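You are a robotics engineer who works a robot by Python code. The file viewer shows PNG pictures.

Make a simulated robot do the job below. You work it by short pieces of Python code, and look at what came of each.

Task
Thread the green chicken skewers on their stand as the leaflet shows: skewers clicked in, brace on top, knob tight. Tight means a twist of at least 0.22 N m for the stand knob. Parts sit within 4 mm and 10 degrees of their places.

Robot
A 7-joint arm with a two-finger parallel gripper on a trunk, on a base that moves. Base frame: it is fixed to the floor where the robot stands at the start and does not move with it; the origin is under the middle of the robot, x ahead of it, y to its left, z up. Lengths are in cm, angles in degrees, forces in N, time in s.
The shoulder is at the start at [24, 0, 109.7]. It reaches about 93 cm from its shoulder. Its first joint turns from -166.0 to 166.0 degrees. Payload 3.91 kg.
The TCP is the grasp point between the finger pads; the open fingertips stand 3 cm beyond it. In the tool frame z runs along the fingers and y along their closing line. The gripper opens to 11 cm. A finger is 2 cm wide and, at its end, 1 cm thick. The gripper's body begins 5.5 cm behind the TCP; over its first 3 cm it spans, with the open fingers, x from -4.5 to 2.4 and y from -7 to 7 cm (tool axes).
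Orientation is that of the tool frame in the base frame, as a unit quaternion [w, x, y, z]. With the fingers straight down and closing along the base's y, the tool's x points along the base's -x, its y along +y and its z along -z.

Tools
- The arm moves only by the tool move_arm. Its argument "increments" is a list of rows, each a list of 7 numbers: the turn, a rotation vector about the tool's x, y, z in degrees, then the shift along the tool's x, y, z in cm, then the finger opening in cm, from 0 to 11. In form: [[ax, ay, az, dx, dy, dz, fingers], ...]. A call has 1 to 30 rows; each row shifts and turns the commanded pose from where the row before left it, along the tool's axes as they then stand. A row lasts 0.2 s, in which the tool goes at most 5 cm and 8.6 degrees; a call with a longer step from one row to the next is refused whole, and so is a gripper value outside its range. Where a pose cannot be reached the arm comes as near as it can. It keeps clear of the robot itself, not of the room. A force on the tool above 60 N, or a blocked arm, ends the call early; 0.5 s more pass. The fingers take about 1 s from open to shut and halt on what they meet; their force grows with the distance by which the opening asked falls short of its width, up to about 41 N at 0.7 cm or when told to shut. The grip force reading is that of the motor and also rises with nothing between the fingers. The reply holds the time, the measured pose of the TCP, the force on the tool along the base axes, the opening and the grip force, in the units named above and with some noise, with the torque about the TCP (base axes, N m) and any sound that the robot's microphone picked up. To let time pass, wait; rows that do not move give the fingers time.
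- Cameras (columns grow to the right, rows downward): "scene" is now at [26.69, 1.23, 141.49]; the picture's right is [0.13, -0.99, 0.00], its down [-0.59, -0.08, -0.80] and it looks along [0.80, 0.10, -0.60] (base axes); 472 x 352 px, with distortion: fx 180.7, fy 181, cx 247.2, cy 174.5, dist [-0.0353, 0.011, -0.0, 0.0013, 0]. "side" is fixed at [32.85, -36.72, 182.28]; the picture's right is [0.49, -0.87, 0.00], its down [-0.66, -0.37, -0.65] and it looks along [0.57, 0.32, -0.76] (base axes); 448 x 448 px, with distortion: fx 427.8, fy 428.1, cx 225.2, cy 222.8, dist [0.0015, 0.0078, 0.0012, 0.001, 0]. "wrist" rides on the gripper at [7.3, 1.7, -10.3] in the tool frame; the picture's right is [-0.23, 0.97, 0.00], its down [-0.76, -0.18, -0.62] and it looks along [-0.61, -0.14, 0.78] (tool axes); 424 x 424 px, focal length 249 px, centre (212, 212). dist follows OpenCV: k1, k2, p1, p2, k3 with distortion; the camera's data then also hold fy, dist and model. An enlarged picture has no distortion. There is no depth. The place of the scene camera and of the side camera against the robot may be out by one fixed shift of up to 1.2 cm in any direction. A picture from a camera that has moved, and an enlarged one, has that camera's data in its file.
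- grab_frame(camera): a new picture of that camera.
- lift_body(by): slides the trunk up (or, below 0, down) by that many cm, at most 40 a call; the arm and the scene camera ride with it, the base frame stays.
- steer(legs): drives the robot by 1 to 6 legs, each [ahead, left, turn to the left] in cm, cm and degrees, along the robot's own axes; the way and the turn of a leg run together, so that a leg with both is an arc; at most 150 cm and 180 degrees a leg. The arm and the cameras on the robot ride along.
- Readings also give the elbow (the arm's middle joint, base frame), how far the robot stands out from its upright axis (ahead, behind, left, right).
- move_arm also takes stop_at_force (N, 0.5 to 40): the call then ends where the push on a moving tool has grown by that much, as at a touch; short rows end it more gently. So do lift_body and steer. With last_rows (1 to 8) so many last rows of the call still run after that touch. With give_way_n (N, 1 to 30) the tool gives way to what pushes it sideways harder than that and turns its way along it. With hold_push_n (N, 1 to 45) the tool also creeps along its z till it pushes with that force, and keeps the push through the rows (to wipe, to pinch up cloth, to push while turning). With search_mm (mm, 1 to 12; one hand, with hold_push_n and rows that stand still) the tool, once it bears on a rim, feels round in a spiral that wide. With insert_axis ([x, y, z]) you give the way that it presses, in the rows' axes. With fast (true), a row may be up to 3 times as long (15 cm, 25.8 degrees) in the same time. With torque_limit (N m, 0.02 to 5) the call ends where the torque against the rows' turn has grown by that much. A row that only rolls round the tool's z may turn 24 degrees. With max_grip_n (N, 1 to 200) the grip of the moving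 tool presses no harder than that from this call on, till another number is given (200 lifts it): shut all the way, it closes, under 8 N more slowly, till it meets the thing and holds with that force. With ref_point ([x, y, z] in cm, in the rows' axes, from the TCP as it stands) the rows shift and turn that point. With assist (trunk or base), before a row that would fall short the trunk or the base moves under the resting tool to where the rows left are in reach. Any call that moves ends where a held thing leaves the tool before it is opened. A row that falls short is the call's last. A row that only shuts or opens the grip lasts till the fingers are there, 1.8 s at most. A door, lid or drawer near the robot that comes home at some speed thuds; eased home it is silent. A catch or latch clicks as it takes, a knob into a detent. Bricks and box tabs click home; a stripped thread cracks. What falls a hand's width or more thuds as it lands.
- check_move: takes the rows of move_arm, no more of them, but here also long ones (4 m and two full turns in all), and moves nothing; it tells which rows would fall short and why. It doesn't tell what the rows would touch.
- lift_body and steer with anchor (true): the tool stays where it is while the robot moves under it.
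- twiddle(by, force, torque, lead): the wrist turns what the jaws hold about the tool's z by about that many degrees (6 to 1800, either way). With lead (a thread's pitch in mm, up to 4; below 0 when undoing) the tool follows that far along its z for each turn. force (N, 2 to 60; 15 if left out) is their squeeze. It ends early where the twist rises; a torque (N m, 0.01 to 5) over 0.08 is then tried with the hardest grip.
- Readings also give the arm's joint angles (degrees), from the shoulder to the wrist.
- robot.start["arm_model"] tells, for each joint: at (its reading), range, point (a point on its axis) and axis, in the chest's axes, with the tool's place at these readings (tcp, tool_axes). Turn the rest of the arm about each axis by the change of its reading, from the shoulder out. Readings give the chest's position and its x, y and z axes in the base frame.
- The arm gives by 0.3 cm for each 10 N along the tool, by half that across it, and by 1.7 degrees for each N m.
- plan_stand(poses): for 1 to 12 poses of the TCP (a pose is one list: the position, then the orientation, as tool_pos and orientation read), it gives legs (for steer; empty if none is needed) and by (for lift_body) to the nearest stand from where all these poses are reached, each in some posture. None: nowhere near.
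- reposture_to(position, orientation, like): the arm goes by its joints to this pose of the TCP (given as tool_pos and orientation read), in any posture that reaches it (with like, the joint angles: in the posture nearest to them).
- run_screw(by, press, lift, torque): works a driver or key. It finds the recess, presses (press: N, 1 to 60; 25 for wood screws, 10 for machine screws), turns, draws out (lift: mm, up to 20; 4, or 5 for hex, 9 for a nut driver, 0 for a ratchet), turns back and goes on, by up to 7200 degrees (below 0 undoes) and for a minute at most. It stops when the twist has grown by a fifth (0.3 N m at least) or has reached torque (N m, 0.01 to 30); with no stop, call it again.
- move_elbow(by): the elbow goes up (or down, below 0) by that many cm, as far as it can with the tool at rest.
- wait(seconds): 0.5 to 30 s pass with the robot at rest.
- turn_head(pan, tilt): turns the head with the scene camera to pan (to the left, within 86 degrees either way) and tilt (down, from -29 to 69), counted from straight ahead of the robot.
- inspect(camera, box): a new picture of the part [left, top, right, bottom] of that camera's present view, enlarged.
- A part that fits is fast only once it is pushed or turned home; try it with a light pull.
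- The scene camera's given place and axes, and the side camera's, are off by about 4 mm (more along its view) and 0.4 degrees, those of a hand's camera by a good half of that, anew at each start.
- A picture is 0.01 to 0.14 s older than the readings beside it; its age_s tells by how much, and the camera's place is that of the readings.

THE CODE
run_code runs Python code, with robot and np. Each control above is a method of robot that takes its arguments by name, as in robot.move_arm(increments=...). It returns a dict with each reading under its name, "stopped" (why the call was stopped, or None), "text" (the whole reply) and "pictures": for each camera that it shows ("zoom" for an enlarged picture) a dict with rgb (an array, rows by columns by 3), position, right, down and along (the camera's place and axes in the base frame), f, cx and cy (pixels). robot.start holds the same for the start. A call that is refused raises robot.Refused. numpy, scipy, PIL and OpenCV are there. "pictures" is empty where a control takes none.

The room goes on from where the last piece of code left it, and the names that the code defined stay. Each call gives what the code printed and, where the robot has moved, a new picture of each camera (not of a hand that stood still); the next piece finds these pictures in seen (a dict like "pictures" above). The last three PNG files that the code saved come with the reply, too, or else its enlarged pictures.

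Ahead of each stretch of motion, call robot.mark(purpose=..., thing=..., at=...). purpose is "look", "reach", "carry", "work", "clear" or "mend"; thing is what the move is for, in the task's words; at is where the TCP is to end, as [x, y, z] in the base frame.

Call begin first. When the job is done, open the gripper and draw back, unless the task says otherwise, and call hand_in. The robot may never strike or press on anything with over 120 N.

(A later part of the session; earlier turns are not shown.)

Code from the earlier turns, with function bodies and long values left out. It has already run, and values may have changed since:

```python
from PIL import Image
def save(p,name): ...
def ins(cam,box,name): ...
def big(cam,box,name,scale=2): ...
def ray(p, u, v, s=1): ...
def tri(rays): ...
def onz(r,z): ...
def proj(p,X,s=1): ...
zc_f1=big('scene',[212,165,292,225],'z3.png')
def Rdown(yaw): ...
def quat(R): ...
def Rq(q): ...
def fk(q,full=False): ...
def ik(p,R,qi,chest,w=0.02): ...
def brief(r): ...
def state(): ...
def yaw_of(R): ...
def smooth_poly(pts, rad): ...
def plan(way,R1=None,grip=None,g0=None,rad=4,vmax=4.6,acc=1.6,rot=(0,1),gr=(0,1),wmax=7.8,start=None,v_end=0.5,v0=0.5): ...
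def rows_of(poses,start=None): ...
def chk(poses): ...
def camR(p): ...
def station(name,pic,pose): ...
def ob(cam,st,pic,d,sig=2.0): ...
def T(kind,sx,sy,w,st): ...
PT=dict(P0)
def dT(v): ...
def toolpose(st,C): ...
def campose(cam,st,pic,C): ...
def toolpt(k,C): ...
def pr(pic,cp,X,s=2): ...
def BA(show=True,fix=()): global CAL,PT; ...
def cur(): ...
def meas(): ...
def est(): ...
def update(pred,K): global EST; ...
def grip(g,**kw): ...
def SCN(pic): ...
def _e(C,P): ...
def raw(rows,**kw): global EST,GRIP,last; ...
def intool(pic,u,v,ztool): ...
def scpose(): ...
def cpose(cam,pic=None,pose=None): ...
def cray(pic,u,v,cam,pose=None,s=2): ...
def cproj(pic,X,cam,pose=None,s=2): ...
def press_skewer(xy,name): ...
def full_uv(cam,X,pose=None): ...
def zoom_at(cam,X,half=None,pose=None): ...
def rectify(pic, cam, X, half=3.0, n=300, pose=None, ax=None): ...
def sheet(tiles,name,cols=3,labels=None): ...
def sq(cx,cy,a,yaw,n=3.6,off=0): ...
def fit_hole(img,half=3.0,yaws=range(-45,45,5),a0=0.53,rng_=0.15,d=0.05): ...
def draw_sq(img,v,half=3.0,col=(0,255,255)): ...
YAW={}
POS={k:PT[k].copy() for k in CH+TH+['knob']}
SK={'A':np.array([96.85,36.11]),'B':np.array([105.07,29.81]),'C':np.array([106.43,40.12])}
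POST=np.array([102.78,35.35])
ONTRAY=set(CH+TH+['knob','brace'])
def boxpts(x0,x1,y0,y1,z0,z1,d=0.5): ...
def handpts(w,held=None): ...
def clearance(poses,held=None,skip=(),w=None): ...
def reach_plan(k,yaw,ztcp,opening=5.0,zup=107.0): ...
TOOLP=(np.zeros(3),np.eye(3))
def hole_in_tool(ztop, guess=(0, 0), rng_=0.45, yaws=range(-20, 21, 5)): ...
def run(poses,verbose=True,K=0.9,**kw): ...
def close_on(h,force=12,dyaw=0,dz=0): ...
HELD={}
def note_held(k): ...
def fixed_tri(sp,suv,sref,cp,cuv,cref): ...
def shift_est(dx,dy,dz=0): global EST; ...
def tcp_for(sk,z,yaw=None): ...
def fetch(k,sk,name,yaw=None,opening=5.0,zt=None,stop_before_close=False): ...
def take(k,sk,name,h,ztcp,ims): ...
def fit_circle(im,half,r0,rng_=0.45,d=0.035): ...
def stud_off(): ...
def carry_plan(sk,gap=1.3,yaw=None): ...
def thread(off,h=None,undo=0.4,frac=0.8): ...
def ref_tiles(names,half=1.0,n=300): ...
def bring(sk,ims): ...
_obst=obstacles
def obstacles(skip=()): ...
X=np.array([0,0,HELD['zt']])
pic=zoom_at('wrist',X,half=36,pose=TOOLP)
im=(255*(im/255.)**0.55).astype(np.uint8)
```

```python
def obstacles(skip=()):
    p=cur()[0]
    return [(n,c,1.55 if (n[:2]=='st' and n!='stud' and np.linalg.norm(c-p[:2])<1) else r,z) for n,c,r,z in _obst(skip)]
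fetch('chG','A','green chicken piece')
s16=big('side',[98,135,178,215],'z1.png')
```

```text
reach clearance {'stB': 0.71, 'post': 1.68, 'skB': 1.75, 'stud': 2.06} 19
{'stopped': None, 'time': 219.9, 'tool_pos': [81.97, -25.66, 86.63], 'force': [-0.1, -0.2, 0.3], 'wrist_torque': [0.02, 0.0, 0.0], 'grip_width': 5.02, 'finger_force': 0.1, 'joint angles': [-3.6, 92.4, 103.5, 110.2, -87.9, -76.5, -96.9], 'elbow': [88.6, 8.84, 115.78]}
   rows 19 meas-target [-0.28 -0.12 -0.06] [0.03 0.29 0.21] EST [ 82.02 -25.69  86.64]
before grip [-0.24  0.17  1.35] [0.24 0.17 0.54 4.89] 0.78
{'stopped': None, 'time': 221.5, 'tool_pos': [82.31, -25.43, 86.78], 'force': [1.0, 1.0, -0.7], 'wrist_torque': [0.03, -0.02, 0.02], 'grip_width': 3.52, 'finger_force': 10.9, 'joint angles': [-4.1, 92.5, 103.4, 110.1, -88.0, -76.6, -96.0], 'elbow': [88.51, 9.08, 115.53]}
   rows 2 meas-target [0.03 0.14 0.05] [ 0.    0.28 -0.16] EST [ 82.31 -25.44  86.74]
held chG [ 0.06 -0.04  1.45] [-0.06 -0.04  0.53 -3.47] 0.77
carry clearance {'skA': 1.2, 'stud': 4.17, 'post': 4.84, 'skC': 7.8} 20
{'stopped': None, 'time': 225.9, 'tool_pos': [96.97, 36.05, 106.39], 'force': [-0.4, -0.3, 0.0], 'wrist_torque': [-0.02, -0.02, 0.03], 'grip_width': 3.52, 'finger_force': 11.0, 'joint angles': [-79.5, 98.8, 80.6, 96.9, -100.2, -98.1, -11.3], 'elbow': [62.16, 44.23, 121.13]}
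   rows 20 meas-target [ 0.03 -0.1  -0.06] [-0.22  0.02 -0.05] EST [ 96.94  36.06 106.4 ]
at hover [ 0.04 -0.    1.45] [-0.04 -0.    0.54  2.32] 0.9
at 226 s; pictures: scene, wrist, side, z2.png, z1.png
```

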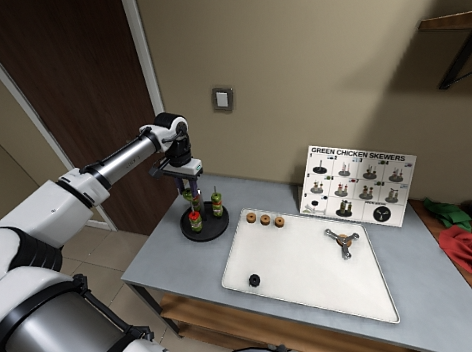

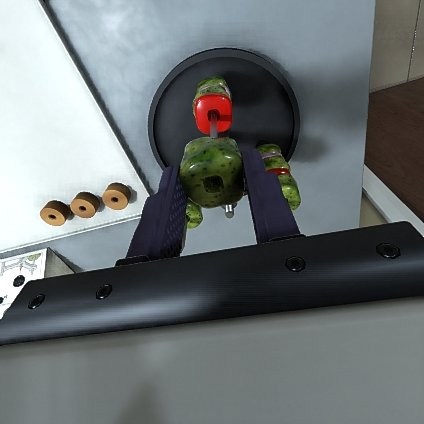

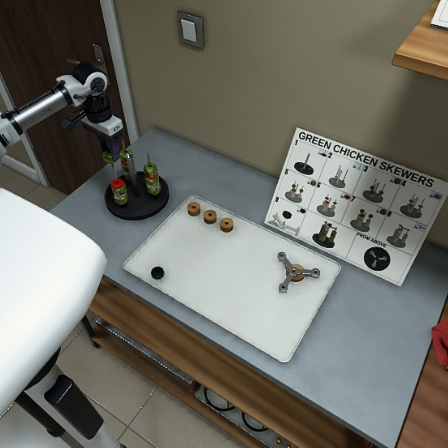

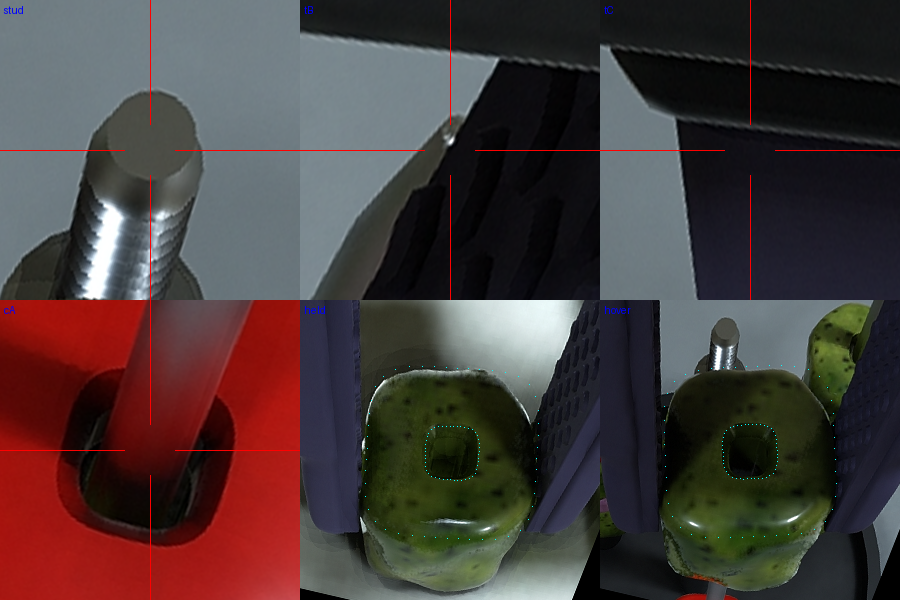

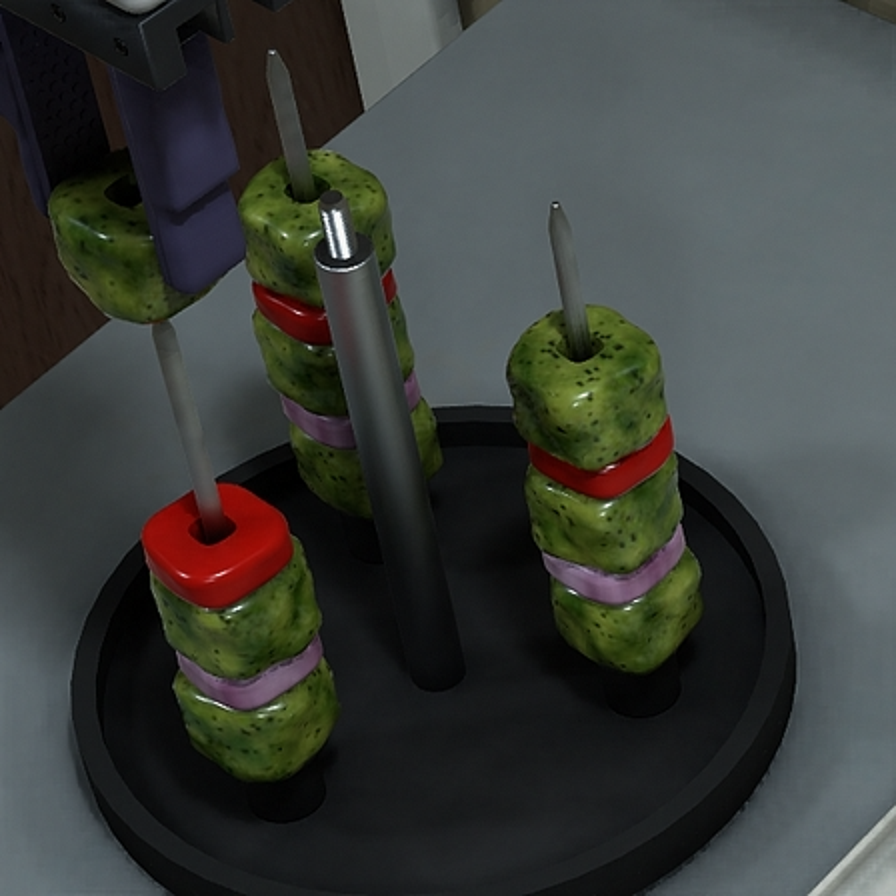

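```python
ok=thread((0.07,-0.01),h=(0.04,0.0),frac=0.65,undo=0.2)
bs=zoom_at('side',PT['brC']);bc=zoom_at('scene',PT['brC'])
for k in('brC','br1','br2','br3'): print(k,PT[k],np.linalg.norm((PT[k]-PT['brC'])[:2]),np.degrees(np.arctan2(*(PT[k]-PT['brC'])[1::-1])))
for k in SK: print(k,np.linalg.norm(SK[k]-POST),np.degrees(np.arctan2(*(SK[k]-POST)[::-1])))
sheet([rectify(bs,'side',PT['brC'],8,640),rectify(bc,'scene',PT['brC'],8,640)],'z1.png',2)
Image.fromarray(bc['rgb']).resize((944,702),Image.BICUBIC).save('z2.png')
```

```text
correction [0.02 0.04]
{'stopped': None, 'time': 227.3, 'tool_pos': [96.95, 36.11, 104.15], 'force': [-1.8, -0.9, 0.9], 'wrist_torque': [-0.04, 0.1, 0.0], 'grip_width': 3.52, 'finger_force': 11.1, 'joint angles': [-79.5, 97.0, 82.3, 97.7, -97.9, -96.9, -11.6], 'elbow': [62.29, 44.34, 119.85]}
   rows 5 meas-target [0.12 0.01 0.02] [ 0.25  0.18 -0.14] EST [ 96.88  36.09 104.1 ]
{'stopped': None, 'time': 228.7, 'tool_pos': [96.83, 36.24, 98.07], 'force': [-0.9, 0.4, -0.6], 'wrist_torque': [-0.02, 0.01, -0.04], 'grip_width': 3.52, 'finger_force': 11.0, 'joint angles': [-80.2, 92.9, 87.6, 99.8, -93.0, -92.0, -12.1], 'elbow': [62.16, 44.7, 117.06]}
   rows 5 meas-target [0.1  0.13 0.05] [ 0.22  0.09 -0.16] EST [96.88 36.2  98.  ]
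{'stopped': None, 'time': 229.5, 'tool_pos': [96.84, 36.11, 98.14], 'force': [0.4, 0.5, -0.2], 'wrist_torque': [0.01, 0.02, 0.01], 'grip_width': 4.85, 'finger_force': 0.2, 'joint angles': [-80.2, 93.0, 87.5, 99.8, -93.1, -92.1, -12.1], 'elbow': [61.61, 44.78, 117.46]}
  >> ['mean force: [0.05, 0.08, -0.51]']
   rows 1 meas-target [ 0.   -0.14  0.18] [ 0.05 -0.02 -0.01] EST [96.88 36.08 98.16]
brC [ 99.79 -20.35  84.26] 0.0 0.0
br1 [103.06 -15.33  84.27] 5.988696997537237 56.852704001245286
br2 [102.5  -25.69  84.27] 5.98971205314048 -63.07713115793141
br3 [ 93.81 -20.01  84.26] 5.988955176092653 176.8023955103667
A 5.978503157145615 172.69667785893316
B 5.994639271882837 -67.54188326198512
C 6.006280046751067 52.57681365716657
at 230 s; pictures: scene, wrist, side, z3.png, z1.png, z2.png
```

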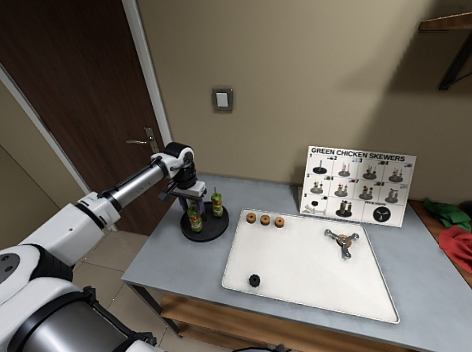

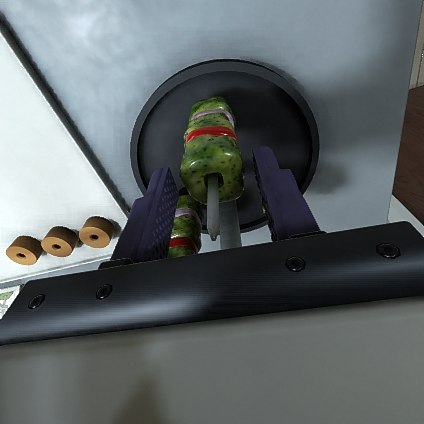

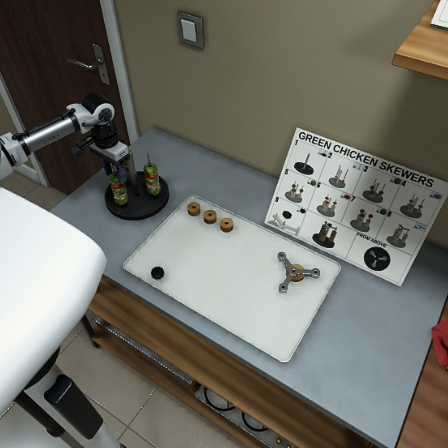

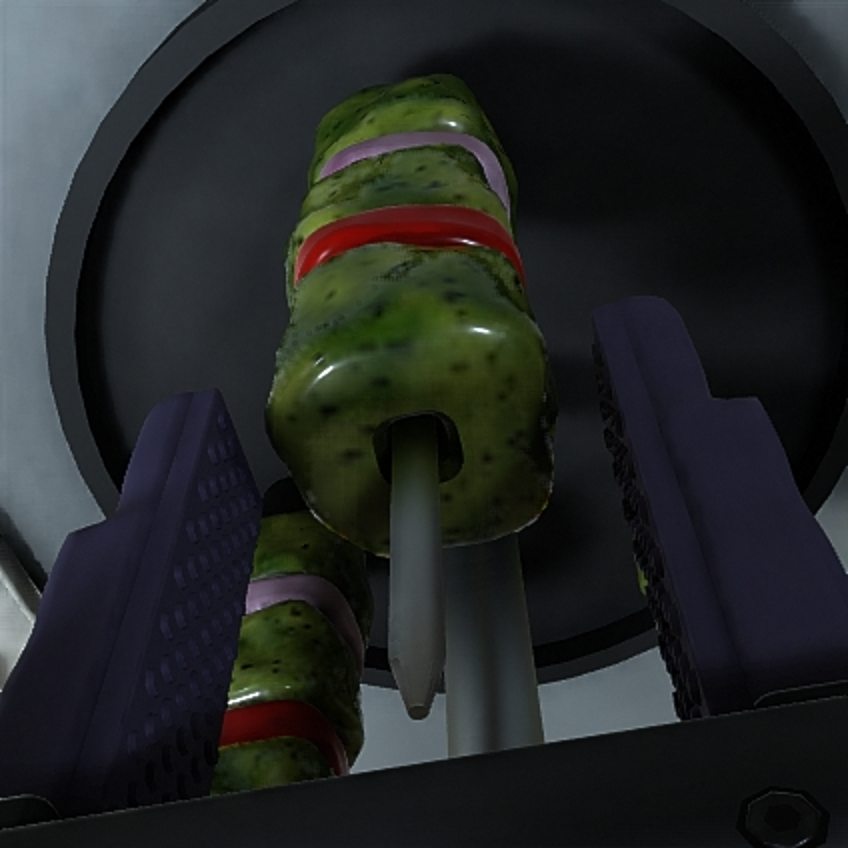

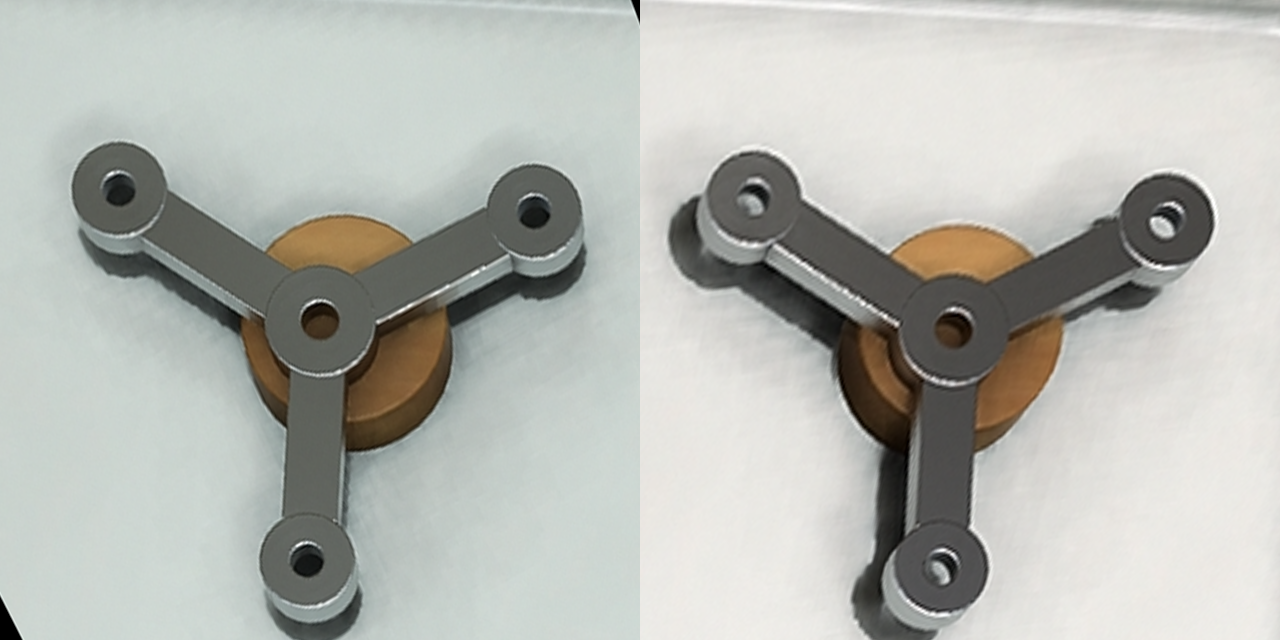

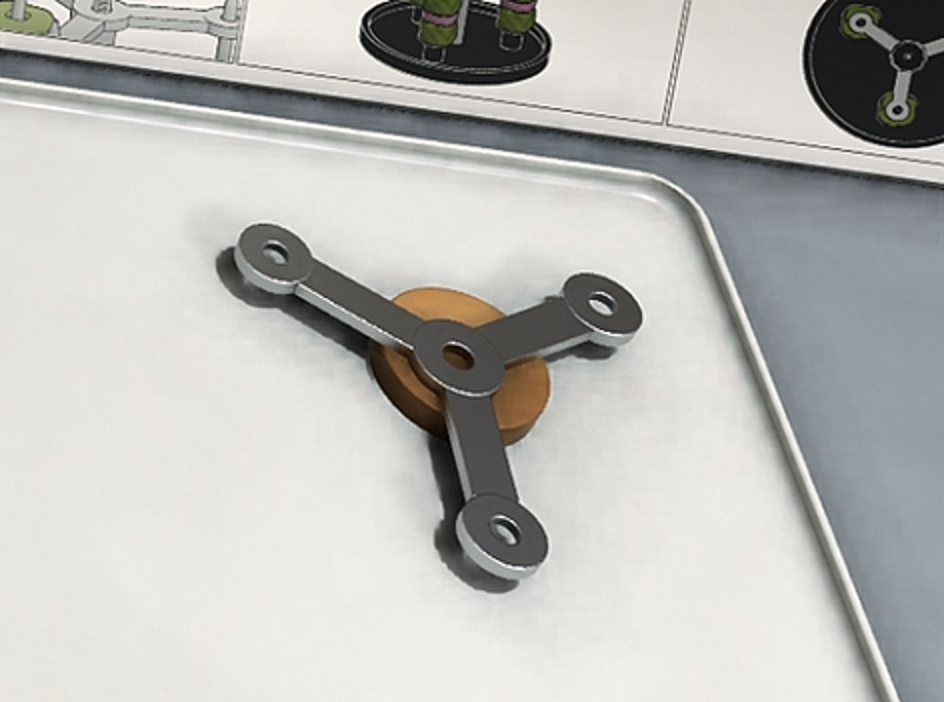

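```python
yb=-3.15;RG=3.4
G=PT['brC'][:2]+Rdown(yb)[:2,0]*RG
POS['bracegrip']=np.r_[G,84.26]
ps=reach_plan('bracegrip',yb,86.15,opening=3.0)
cl=clearance(ps,skip=('brace',));print(cl,G);chk(ps)
if min(cl.values())>0.55:
    robot.mark(purpose='reach',thing='brace',at=[*G,86.15])
    r=run(ps)
    p,R=cur();zt=p[2]-84.26
    X=np.array([0,0,zt]);pic=zoom_at('wrist',X,half=100,pose=TOOLP)
    im=rectify(pic,'wrist',X,half=5,n=800,pose=TOOLP,ax=(np.array([-1.,0,0]),np.array([0,1.,0])))
    im[400,::4]=(255,0,0);im[::4,400]=(255,0,0);sheet([im],'z1.png',1)
```

```text
{'stA': 0.83, 'skA': 1.73, 'stud': 3.48, 'post': 4.72} [ 96.39 -20.16]
every row is in reach
{'stopped': None, 'time': 234.1, 'tool_pos': [96.56, -19.87, 86.16], 'force': [-0.1, -0.1, -0.5], 'wrist_torque': [-0.01, 0.0, -0.02], 'grip_width': 3.38, 'finger_force': 0.0, 'joint angles': [-12.9, 87.8, 100.8, 94.8, -86.5, -79.4, -79.2], 'elbow': [88.38, 14.49, 113.51]}
   rows 18 meas-target [ 0.18  0.24 -0.11] [ 0.04 -0.34  0.1 ] EST [ 96.56 -19.95  86.05]
at 234 s; pictures: scene, wrist, side, z1.png
```

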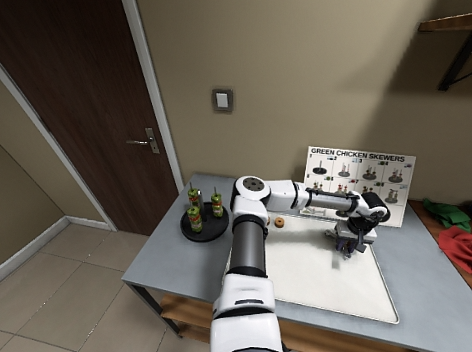

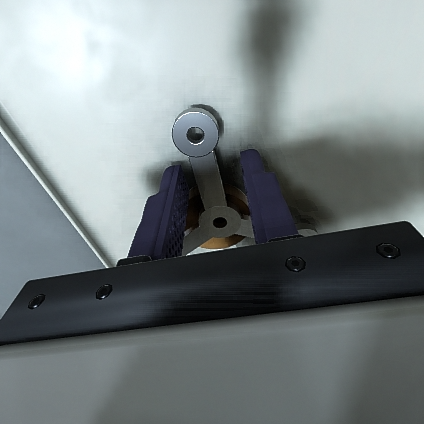

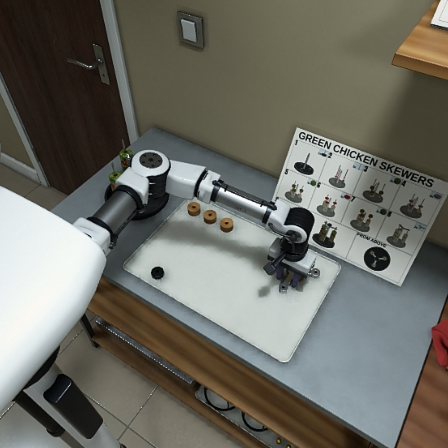

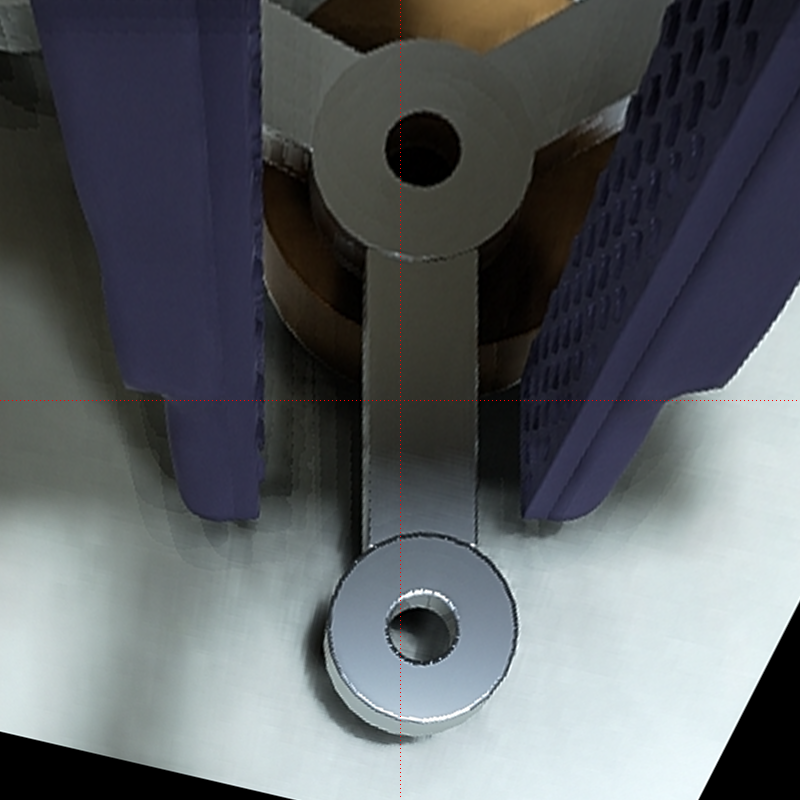

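```python
p,R=cur();g=p+R@np.array([0.12,-0.22,0]);g[2]=86.1
r=run([(g,Rdown(yb),2.4),(g,Rdown(yb),0)],max_grip_n=200)
def brace_view(zt,name):
    X=np.array([0,0,zt]);pic=zoom_at('wrist',X,half=85,pose=TOOLP)
    im=rectify(pic,'wrist',X,half=5,n=800,pose=TOOLP,ax=(np.array([-1.,0,0]),np.array([0,1.,0])))
    im=(255*(im/255.)**0.7).astype(np.uint8)
    im[400,::4]=(255,0,0);im[::4,400]=(255,0,0);sheet([im],name,1)
p,R=cur();BZ=p[2]-84.26;print(BZ);brace_view(BZ,'z1.png')
```

```text
{'stopped': None, 'time': 235.4, 'tool_pos': [96.47, -20.22, 86.02], 'force': [0.1, -0.5, -0.4], 'wrist_torque': [0.0, 0.03, -0.02], 'grip_width': 1.33, 'finger_force': 40.9, 'joint angles': [-12.5, 88.2, 101.1, 94.3, -87.4, -78.9, -79.0], 'elbow': [88.17, 14.63, 113.63]}
   rows 2 meas-target [ 0.1  -0.06 -0.07] [-0.14 -0.07  0.08] EST [ 96.52 -20.21  86.04]
1.778689872223211
at 235 s; pictures: scene, wrist, side, z1.png
```

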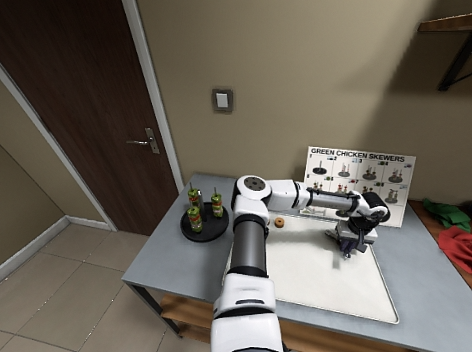

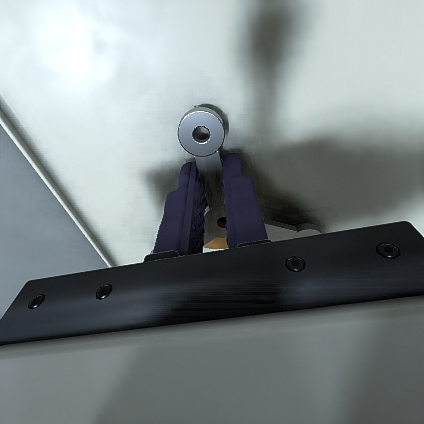

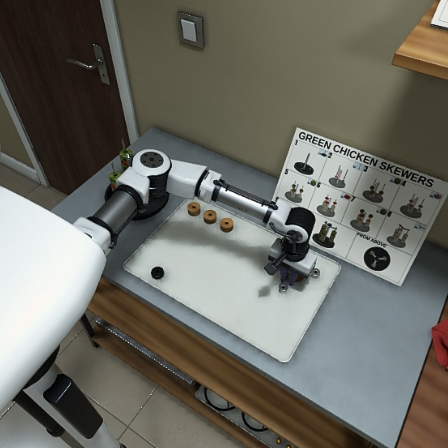

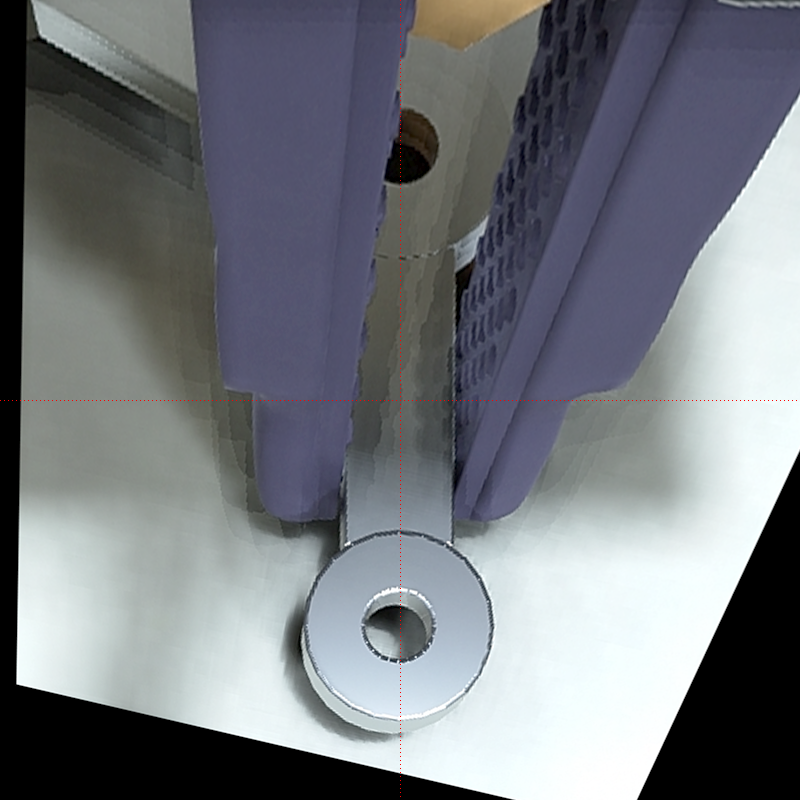

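```python
ONTRAY.discard('brace')
HUB=np.array([-3.17,0.0,BZ]);YB=-7.5
_hp=handpts
def handpts(w,held=None):
    if held=='brace':
        P=[_hp(w)]
        for a in(0,120,240):
            d=np.array([np.cos(np.radians(a)),np.sin(np.radians(a)),0])
            for s in np.arange(0,6.1,1): P.append(HUB+d*s+boxpts(-1.2,1.2,-1.2,1.2,0.6,0.61,0.6))
        return np.vstack(P)
    return _hp(w,held)
def brace_tcp(z): return np.r_[POST-(Rdown(YB)@HUB)[:2],z]
p,R=cur();end=brace_tcp(104.5);d=end[:2]-p[:2];L=np.linalg.norm(d);d/=L
ps=plan([np.r_[p[:2],p[2]+6],np.r_[p[:2]+d*(L-17),108],np.r_[end[:2],108],end],Rdown(YB),rad=[4,8,2.6],rot=(0.15,0.75),acc=1.0,v_end=0.3,vmax=4.2)
cl=clearance(ps,held='brace',w=1.4);print(cl,len(ps),end);chk(ps)
if min(cl.values())>0.8:
    robot.mark(purpose='carry',thing='brace',at=brace_tcp(101.2).tolist())
    r=run(ps)
    brace_view(BZ,'z1.png')
    s17=big('side',[90,115,170,195],'z2.png')
    c17=big('scene',[165,160,245,220],'z3.png')
```

```text
{'skA': 1.11, 'skB': 1.11, 'skC': 1.11, 'stud': 1.46} 20 [ 99.64  35.76 104.5 ]
every row is in reach
{'stopped': None, 'time': 239.8, 'tool_pos': [99.62, 35.6, 104.52], 'force': [0.2, -0.2, -1.5], 'wrist_torque': [0.01, 0.02, -0.01], 'grip_width': 1.33, 'finger_force': 41.7, 'joint angles': [-75.1, 97.0, 82.1, 92.4, -97.7, -97.8, -10.6], 'elbow': [64.95, 43.57, 120.13]}
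   rows 20 meas-target [ 0.04 -0.13  0.06] [-0.14  0.34 -0.02] EST [ 99.67  35.65 104.55]
at 240 s; pictures: scene, wrist, side, z1.png, z2.png, z3.png
```

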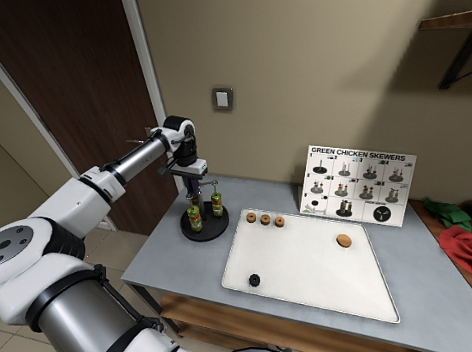

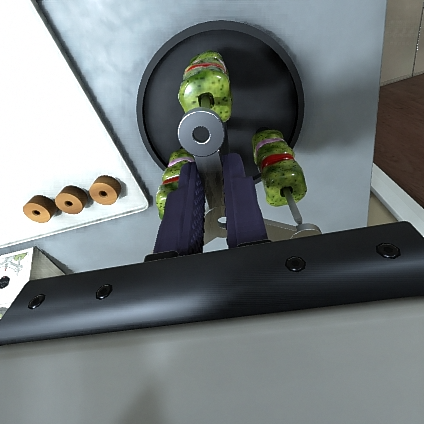

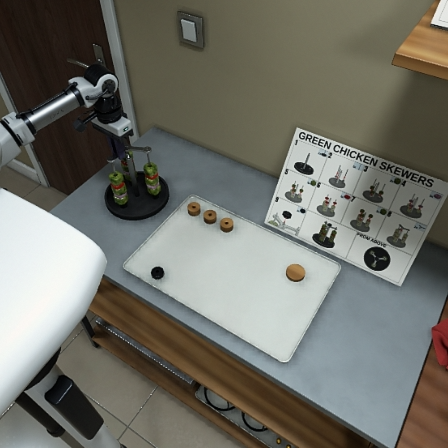

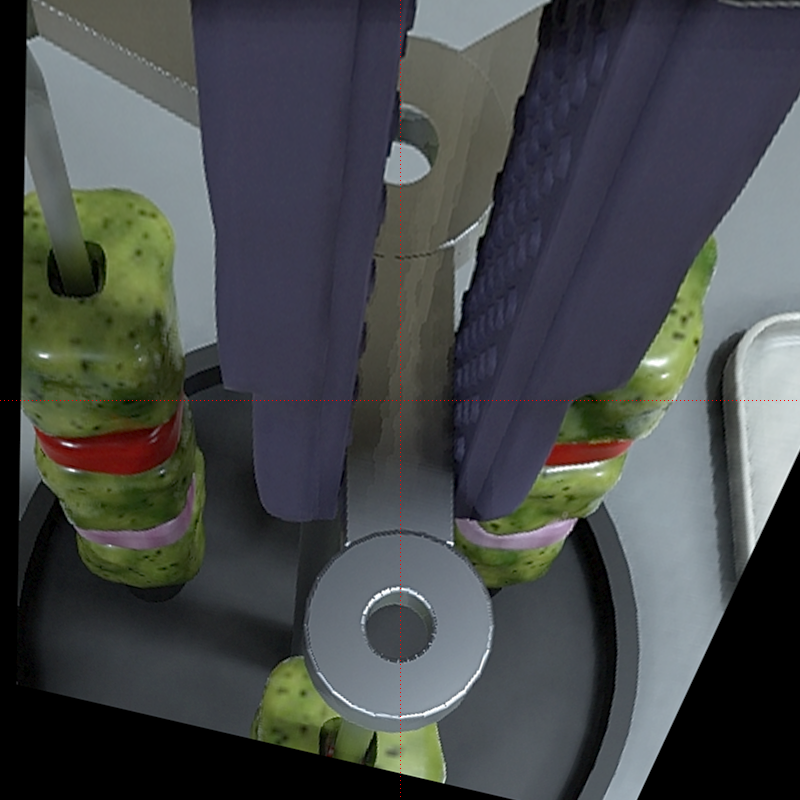

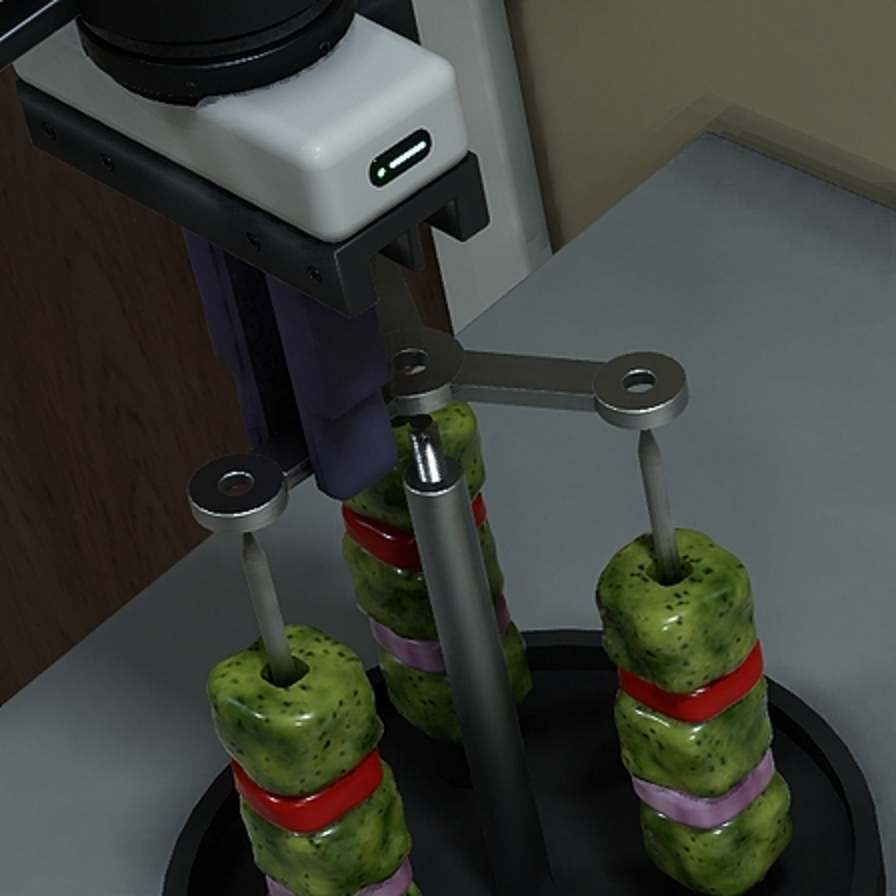

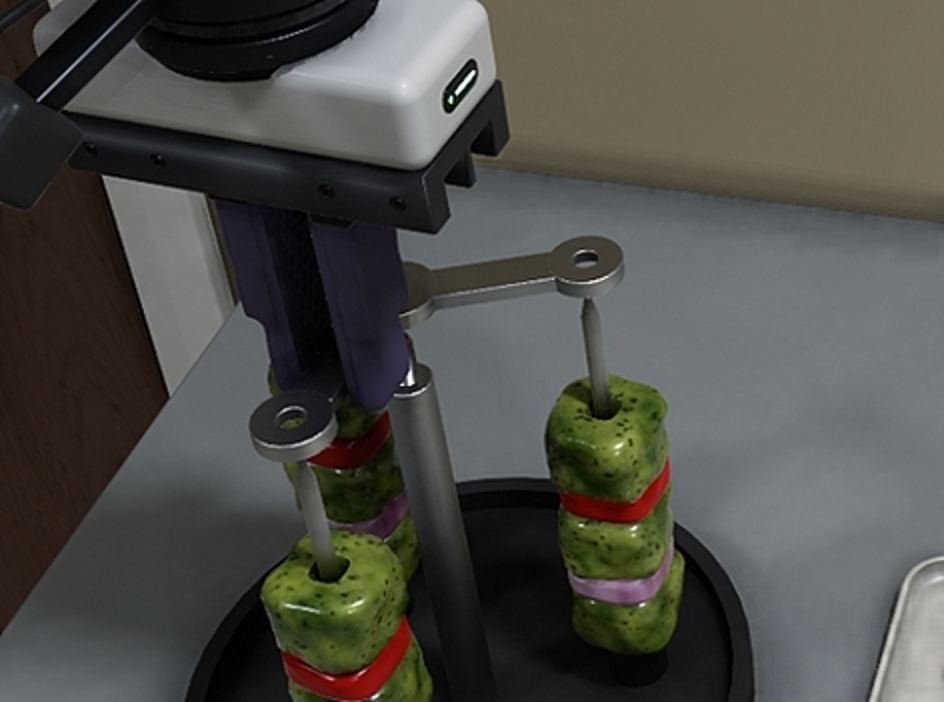

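```python
tB=np.r_[SK['B'],101.02];tA=np.r_[SK['A'],101.02]
ds=0.5*(np.array([646,429])-cproj(s17,tB,'side')+np.array([247,533])-cproj(s17,tA,'side'));dc=np.array([588,298])-cproj(c17,tB,'scene');print(ds,np.array([646,429])-cproj(s17,tB,'side'),np.array([421,422])-cproj(s17,PT['post_top'],'side'),dc)
for k,a,b in(('A',(236,482),(290,417)),('B',(640,379),(586,259))):
    X,res=tri([cray(s17,*(np.array(a)-ds),'side'),cray(c17,*(np.array(b)-dc),'scene')]);print(k,X,np.round(res,2),'off',X[:2]-SK[k],'side only',onz(cray(s17,*(np.array(a)-ds),'side'),102.72)[:2]-SK[k],'scene only',onz(cray(c17,*(np.array(b)-dc),'scene'),102.72)[:2]-SK[k])
print('hub',onz(cray(s17,*(np.array((409,361))-ds),'side'),102.72)[:2]-POST)
p,R=cur();print(yaw_of(R),[ (p+R@(HUB+6*np.array([np.cos(np.radians(a)),np.sin(np.radians(a)),0])))-np.r_[SK[k],0] for a,k in((0,'A'),(120,'C'),(240,'B'))])
NN=['tC','cA','cC'];sheet(ref_tiles(NN),'z1.png',3,NN)
```

```text
[-0.19  0.68] [1.03 1.01] [-0.46  1.36] [1.16 1.44]
A [ 96.97  36.19 102.6 ] [0.01 0.01] off [0.12 0.08] side only [ 0.01 -0.04] scene only [0.01 0.02]
B [105.11  29.72 102.64] [0.02 0.02] off [ 0.04 -0.09] side only [-0.01 -0.14] scene only [-0.08 -0.14]
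hub [-0.05 -0.11]
-7.514741202272358 [array([  0.  ,  -0.1 , 102.79]), array([  0.03,  -0.13, 102.73]), array([  0.03,  -0.12, 102.76])]
at 240 s; pictures: z1.png
```

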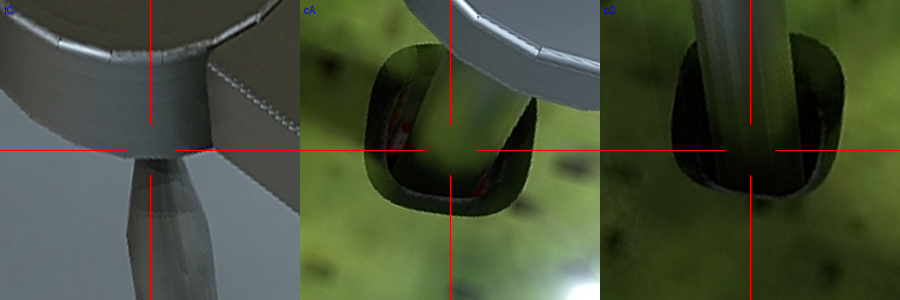

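```python
p,R=cur();t=p[:2]+[-0.03,0.05]
robot.mark(purpose='work',thing='brace',at=[*t,101.2])
ps=[(np.r_[t,z],Rdown(-7.35),0) for z in (104.1,103.65,103.2,102.8,102.4,102.0,101.7,101.45,101.25,101.1)]
r=run(ps,stop_at_force=7)
brace_view(BZ,'z1.png')
s18=big('side',[90,115,170,195],'z2.png')
c18=big('scene',[165,160,245,220],'z3.png')
```

```text
{'stopped': None, 'time': 242.2, 'tool_pos': [99.67, 35.79, 101.37], 'force': [-0.7, -0.8, 2.7], 'wrist_torque': [-0.05, -0.03, -0.04], 'grip_width': 1.33, 'finger_force': 41.3, 'joint angles': [-75.7, 94.6, 84.6, 93.8, -95.0, -94.8, -10.7], 'elbow': [64.3, 43.79, 118.54]}
   rows 10 meas-target [0.06 0.08 0.21] [-0.11 -0.27 -0.37] EST [ 99.69  35.77 101.29]
at 242 s; pictures: scene, wrist, side, z1.png, z2.png, z3.png
```

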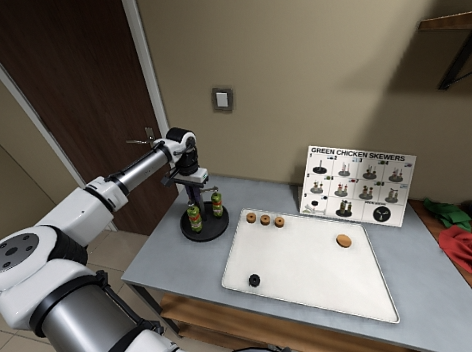

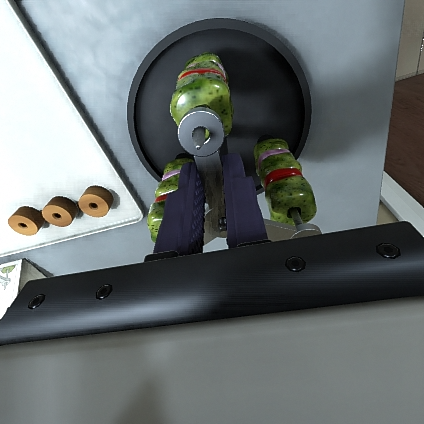

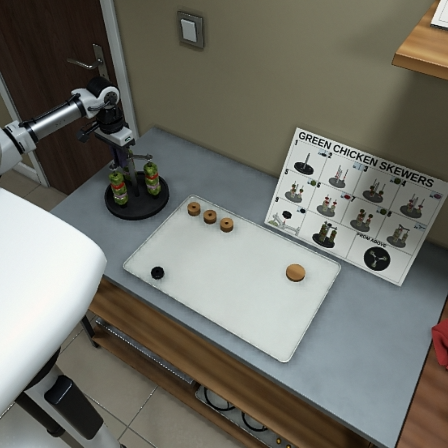

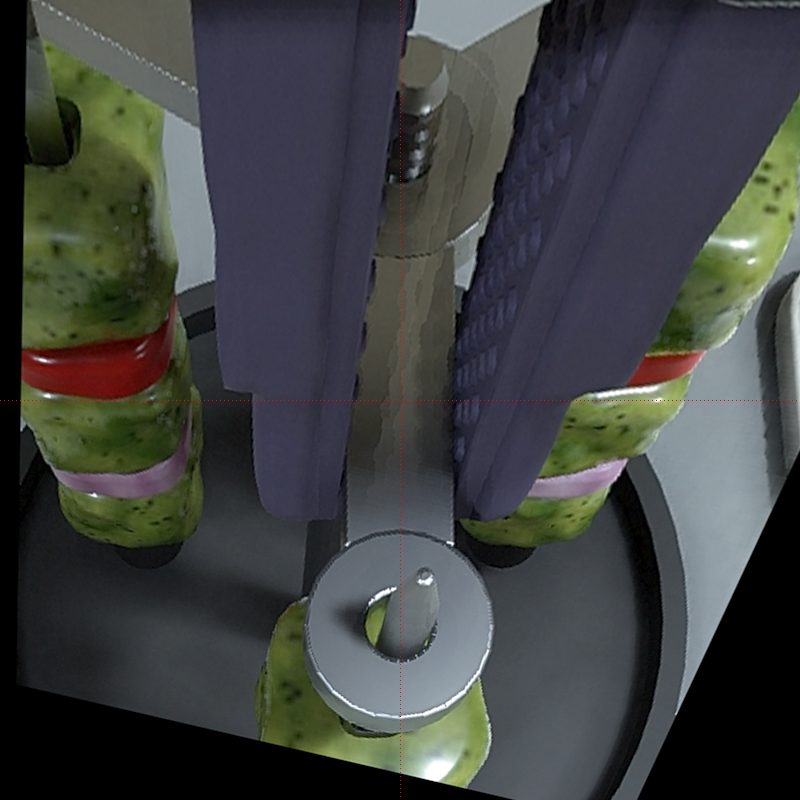

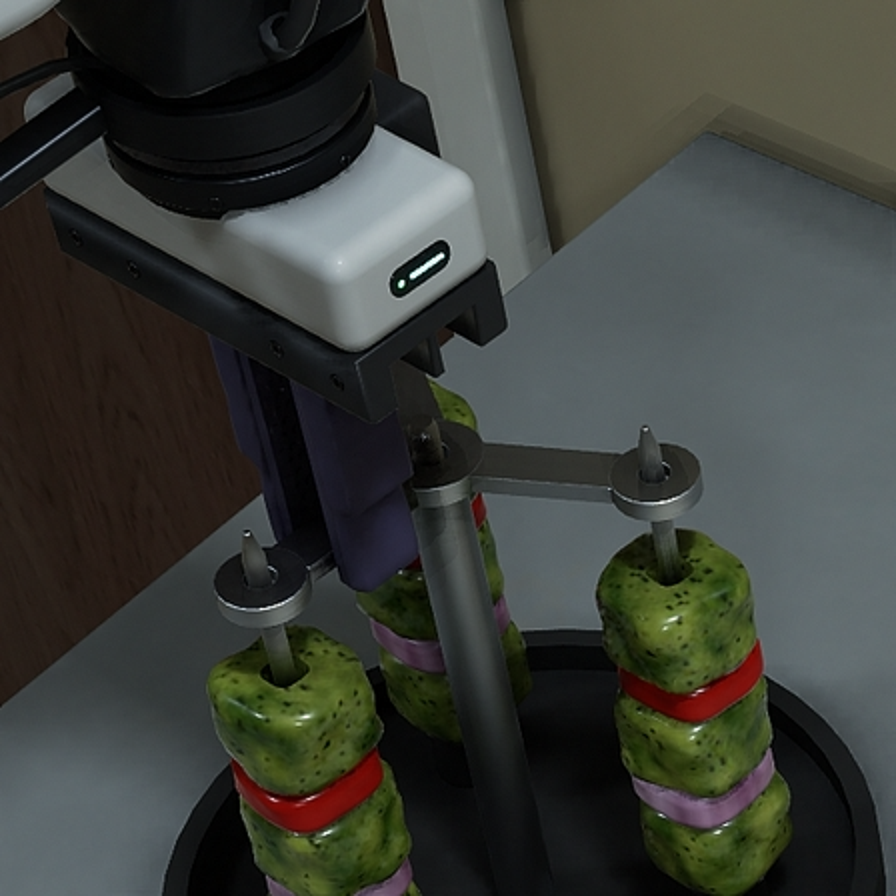

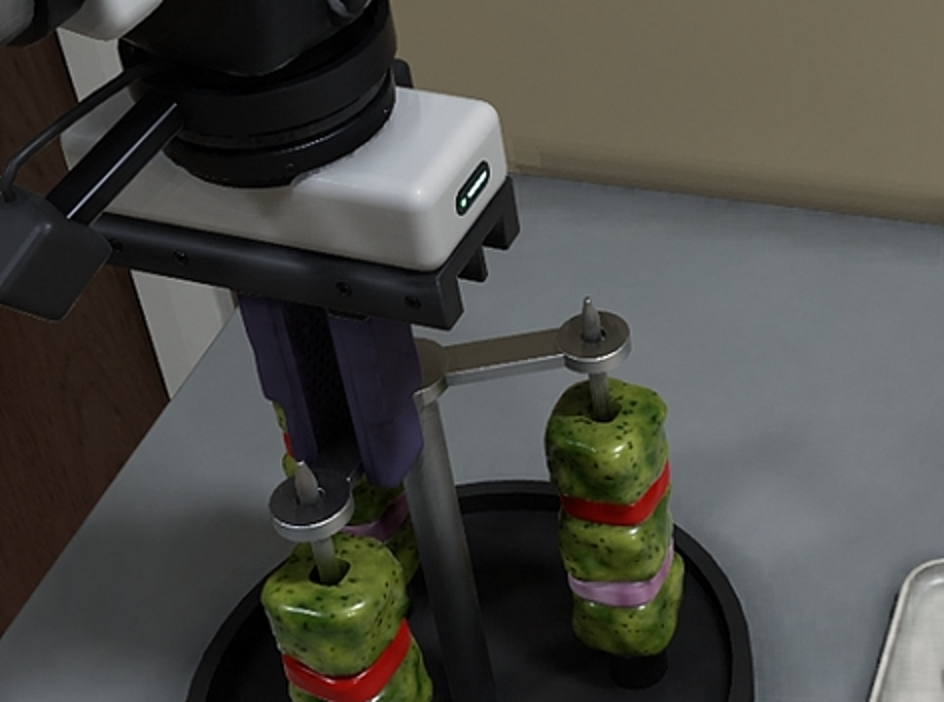

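```python
robot.mark(purpose='clear',thing='brace',at=[99.7,35.8,107])
p,R=cur();r=run([(p+[0,0,0.1],R,3.2)])
ks=zoom_at('side',POS['knob']);kc=zoom_at('scene',POS['knob'])
T_=[(255*(rectify(a,c,POS['knob'],2.5,500)/255.)**0.6).astype(np.uint8) for a,c in((ks,'side'),(kc,'scene'))]
for t in T_: t[250,::4]=(255,0,0);t[::4,250]=(255,0,0)
sheet(T_,'z1.png',2)
Image.fromarray((255*(zc_f1['rgb'][170:260,110:200]/255.)**0.6).astype(np.uint8)).resize((720,720),Image.BICUBIC).save('z2.png')
```

```text
{'stopped': None, 'time': 243.0, 'tool_pos': [99.79, 35.87, 101.25], 'force': [0.2, -0.7, 0.1], 'wrist_torque': [-0.01, 0.02, 0.01], 'grip_width': 3.22, 'finger_force': 0.0, 'joint angles': [-75.8, 94.6, 84.6, 93.9, -94.8, -94.8, -11.0], 'elbow': [64.3, 43.79, 118.54]}
   rows 1 meas-target [ 0.1  0.1 -0.2] [ 0.2  -0.07  0.32] EST [ 99.79  35.86 101.21]
at 243 s; pictures: scene, wrist, side, z1.png, z2.png
```

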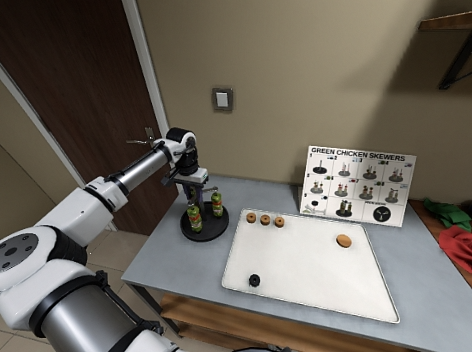

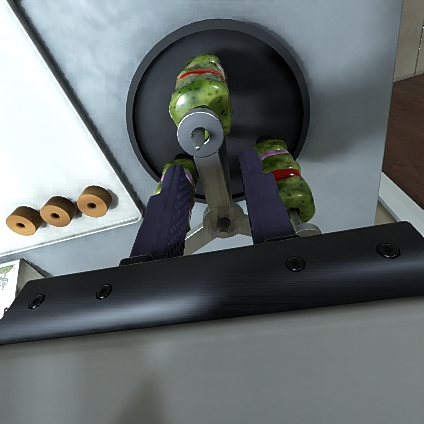

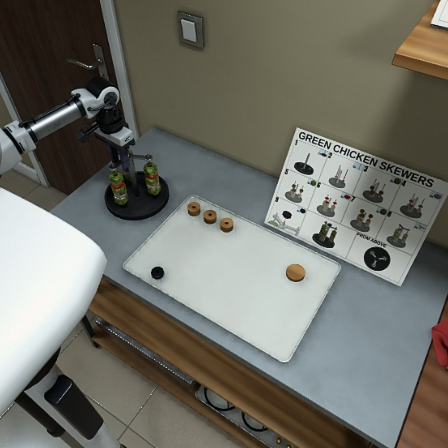

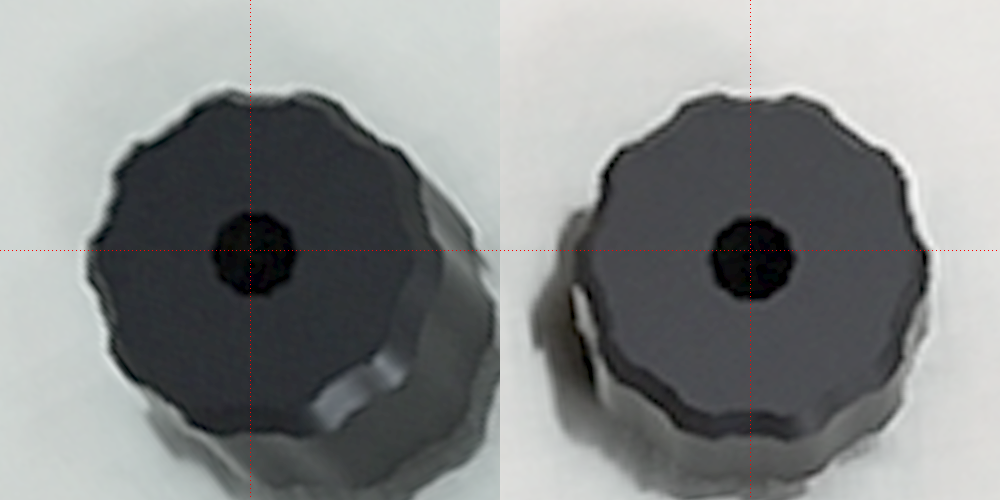

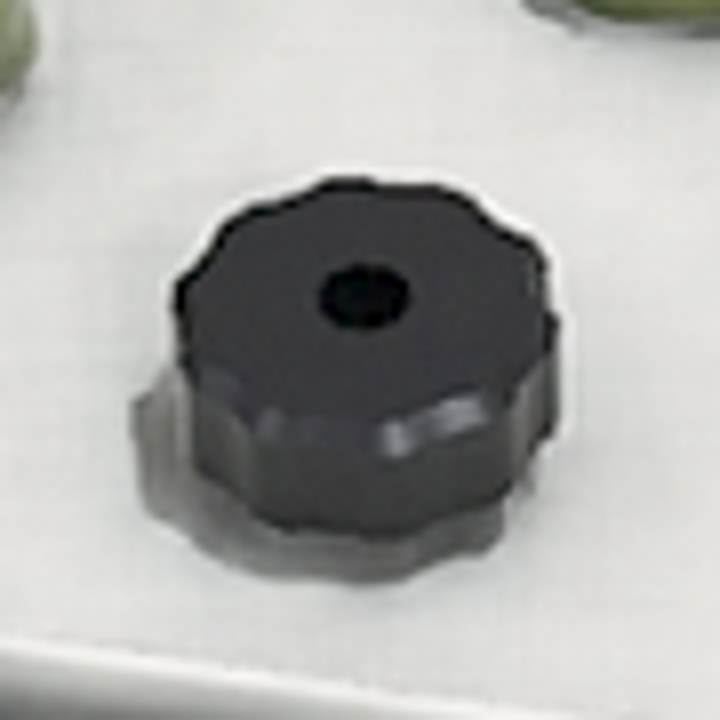

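```python
POS['knob']=POS['knob']+[-0.05,-0.04,0];yk=-20
ps=reach_plan('knob',yk,86.05,opening=5.0,zup=108)
cl=clearance(ps,skip=('knob',));print(cl);chk(ps)
def knob_view(zt,name):
    X=np.array([0,0,zt]);pic=zoom_at('wrist',X,half=50,pose=TOOLP)
    im=rectify(pic,'wrist',X,half=2.5,n=500,pose=TOOLP,ax=(np.array([-1.,0,0]),np.array([0,1.,0])))
    im=(255*(im/255.)**0.55).astype(np.uint8)
    im[250,::4]=(255,0,0);im[::4,250]=(255,0,0)
    if name: sheet([im],name,1)
    return im
if min(cl.values())>0.55:
    robot.mark(purpose='reach',thing='stand knob',at=[*POS['knob'][:2],86.0])
    r=run(ps)
    p,R=cur();knob_view(p[2]-POS['knob'][2],'z1.png');print(R.T@(POS['knob']-p))
    s19=big('side',[98,135,178,215],'z2.png')
    c19=big('scene',[168,175,248,235],'z3.png')
```

```text
{'post': 1.75, 'skA': 2.14, 'stud': 2.15, 'stA': 2.42}
every row is in reach
{'stopped': None, 'time': 246.0, 'tool_pos': [80.97, 11.86, 86.17], 'force': [0.6, 1.0, 0.6], 'wrist_torque': [0.0, 0.0, -0.01], 'grip_width': 5.02, 'finger_force': 0.0, 'joint angles': [-75.1, 86.6, 106.0, 142.4, -75.3, -83.3, -48.3], 'elbow': [64.34, 43.71, 111.96]}
   rows 13 meas-target [-0.18  0.02  0.07] [ 0.17  0.24 -0.1 ] EST [80.98 11.85 86.11]
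[-0.16  0.04  1.58]
at 246 s; pictures: scene, wrist, side, z1.png, z2.png, z3.png
```

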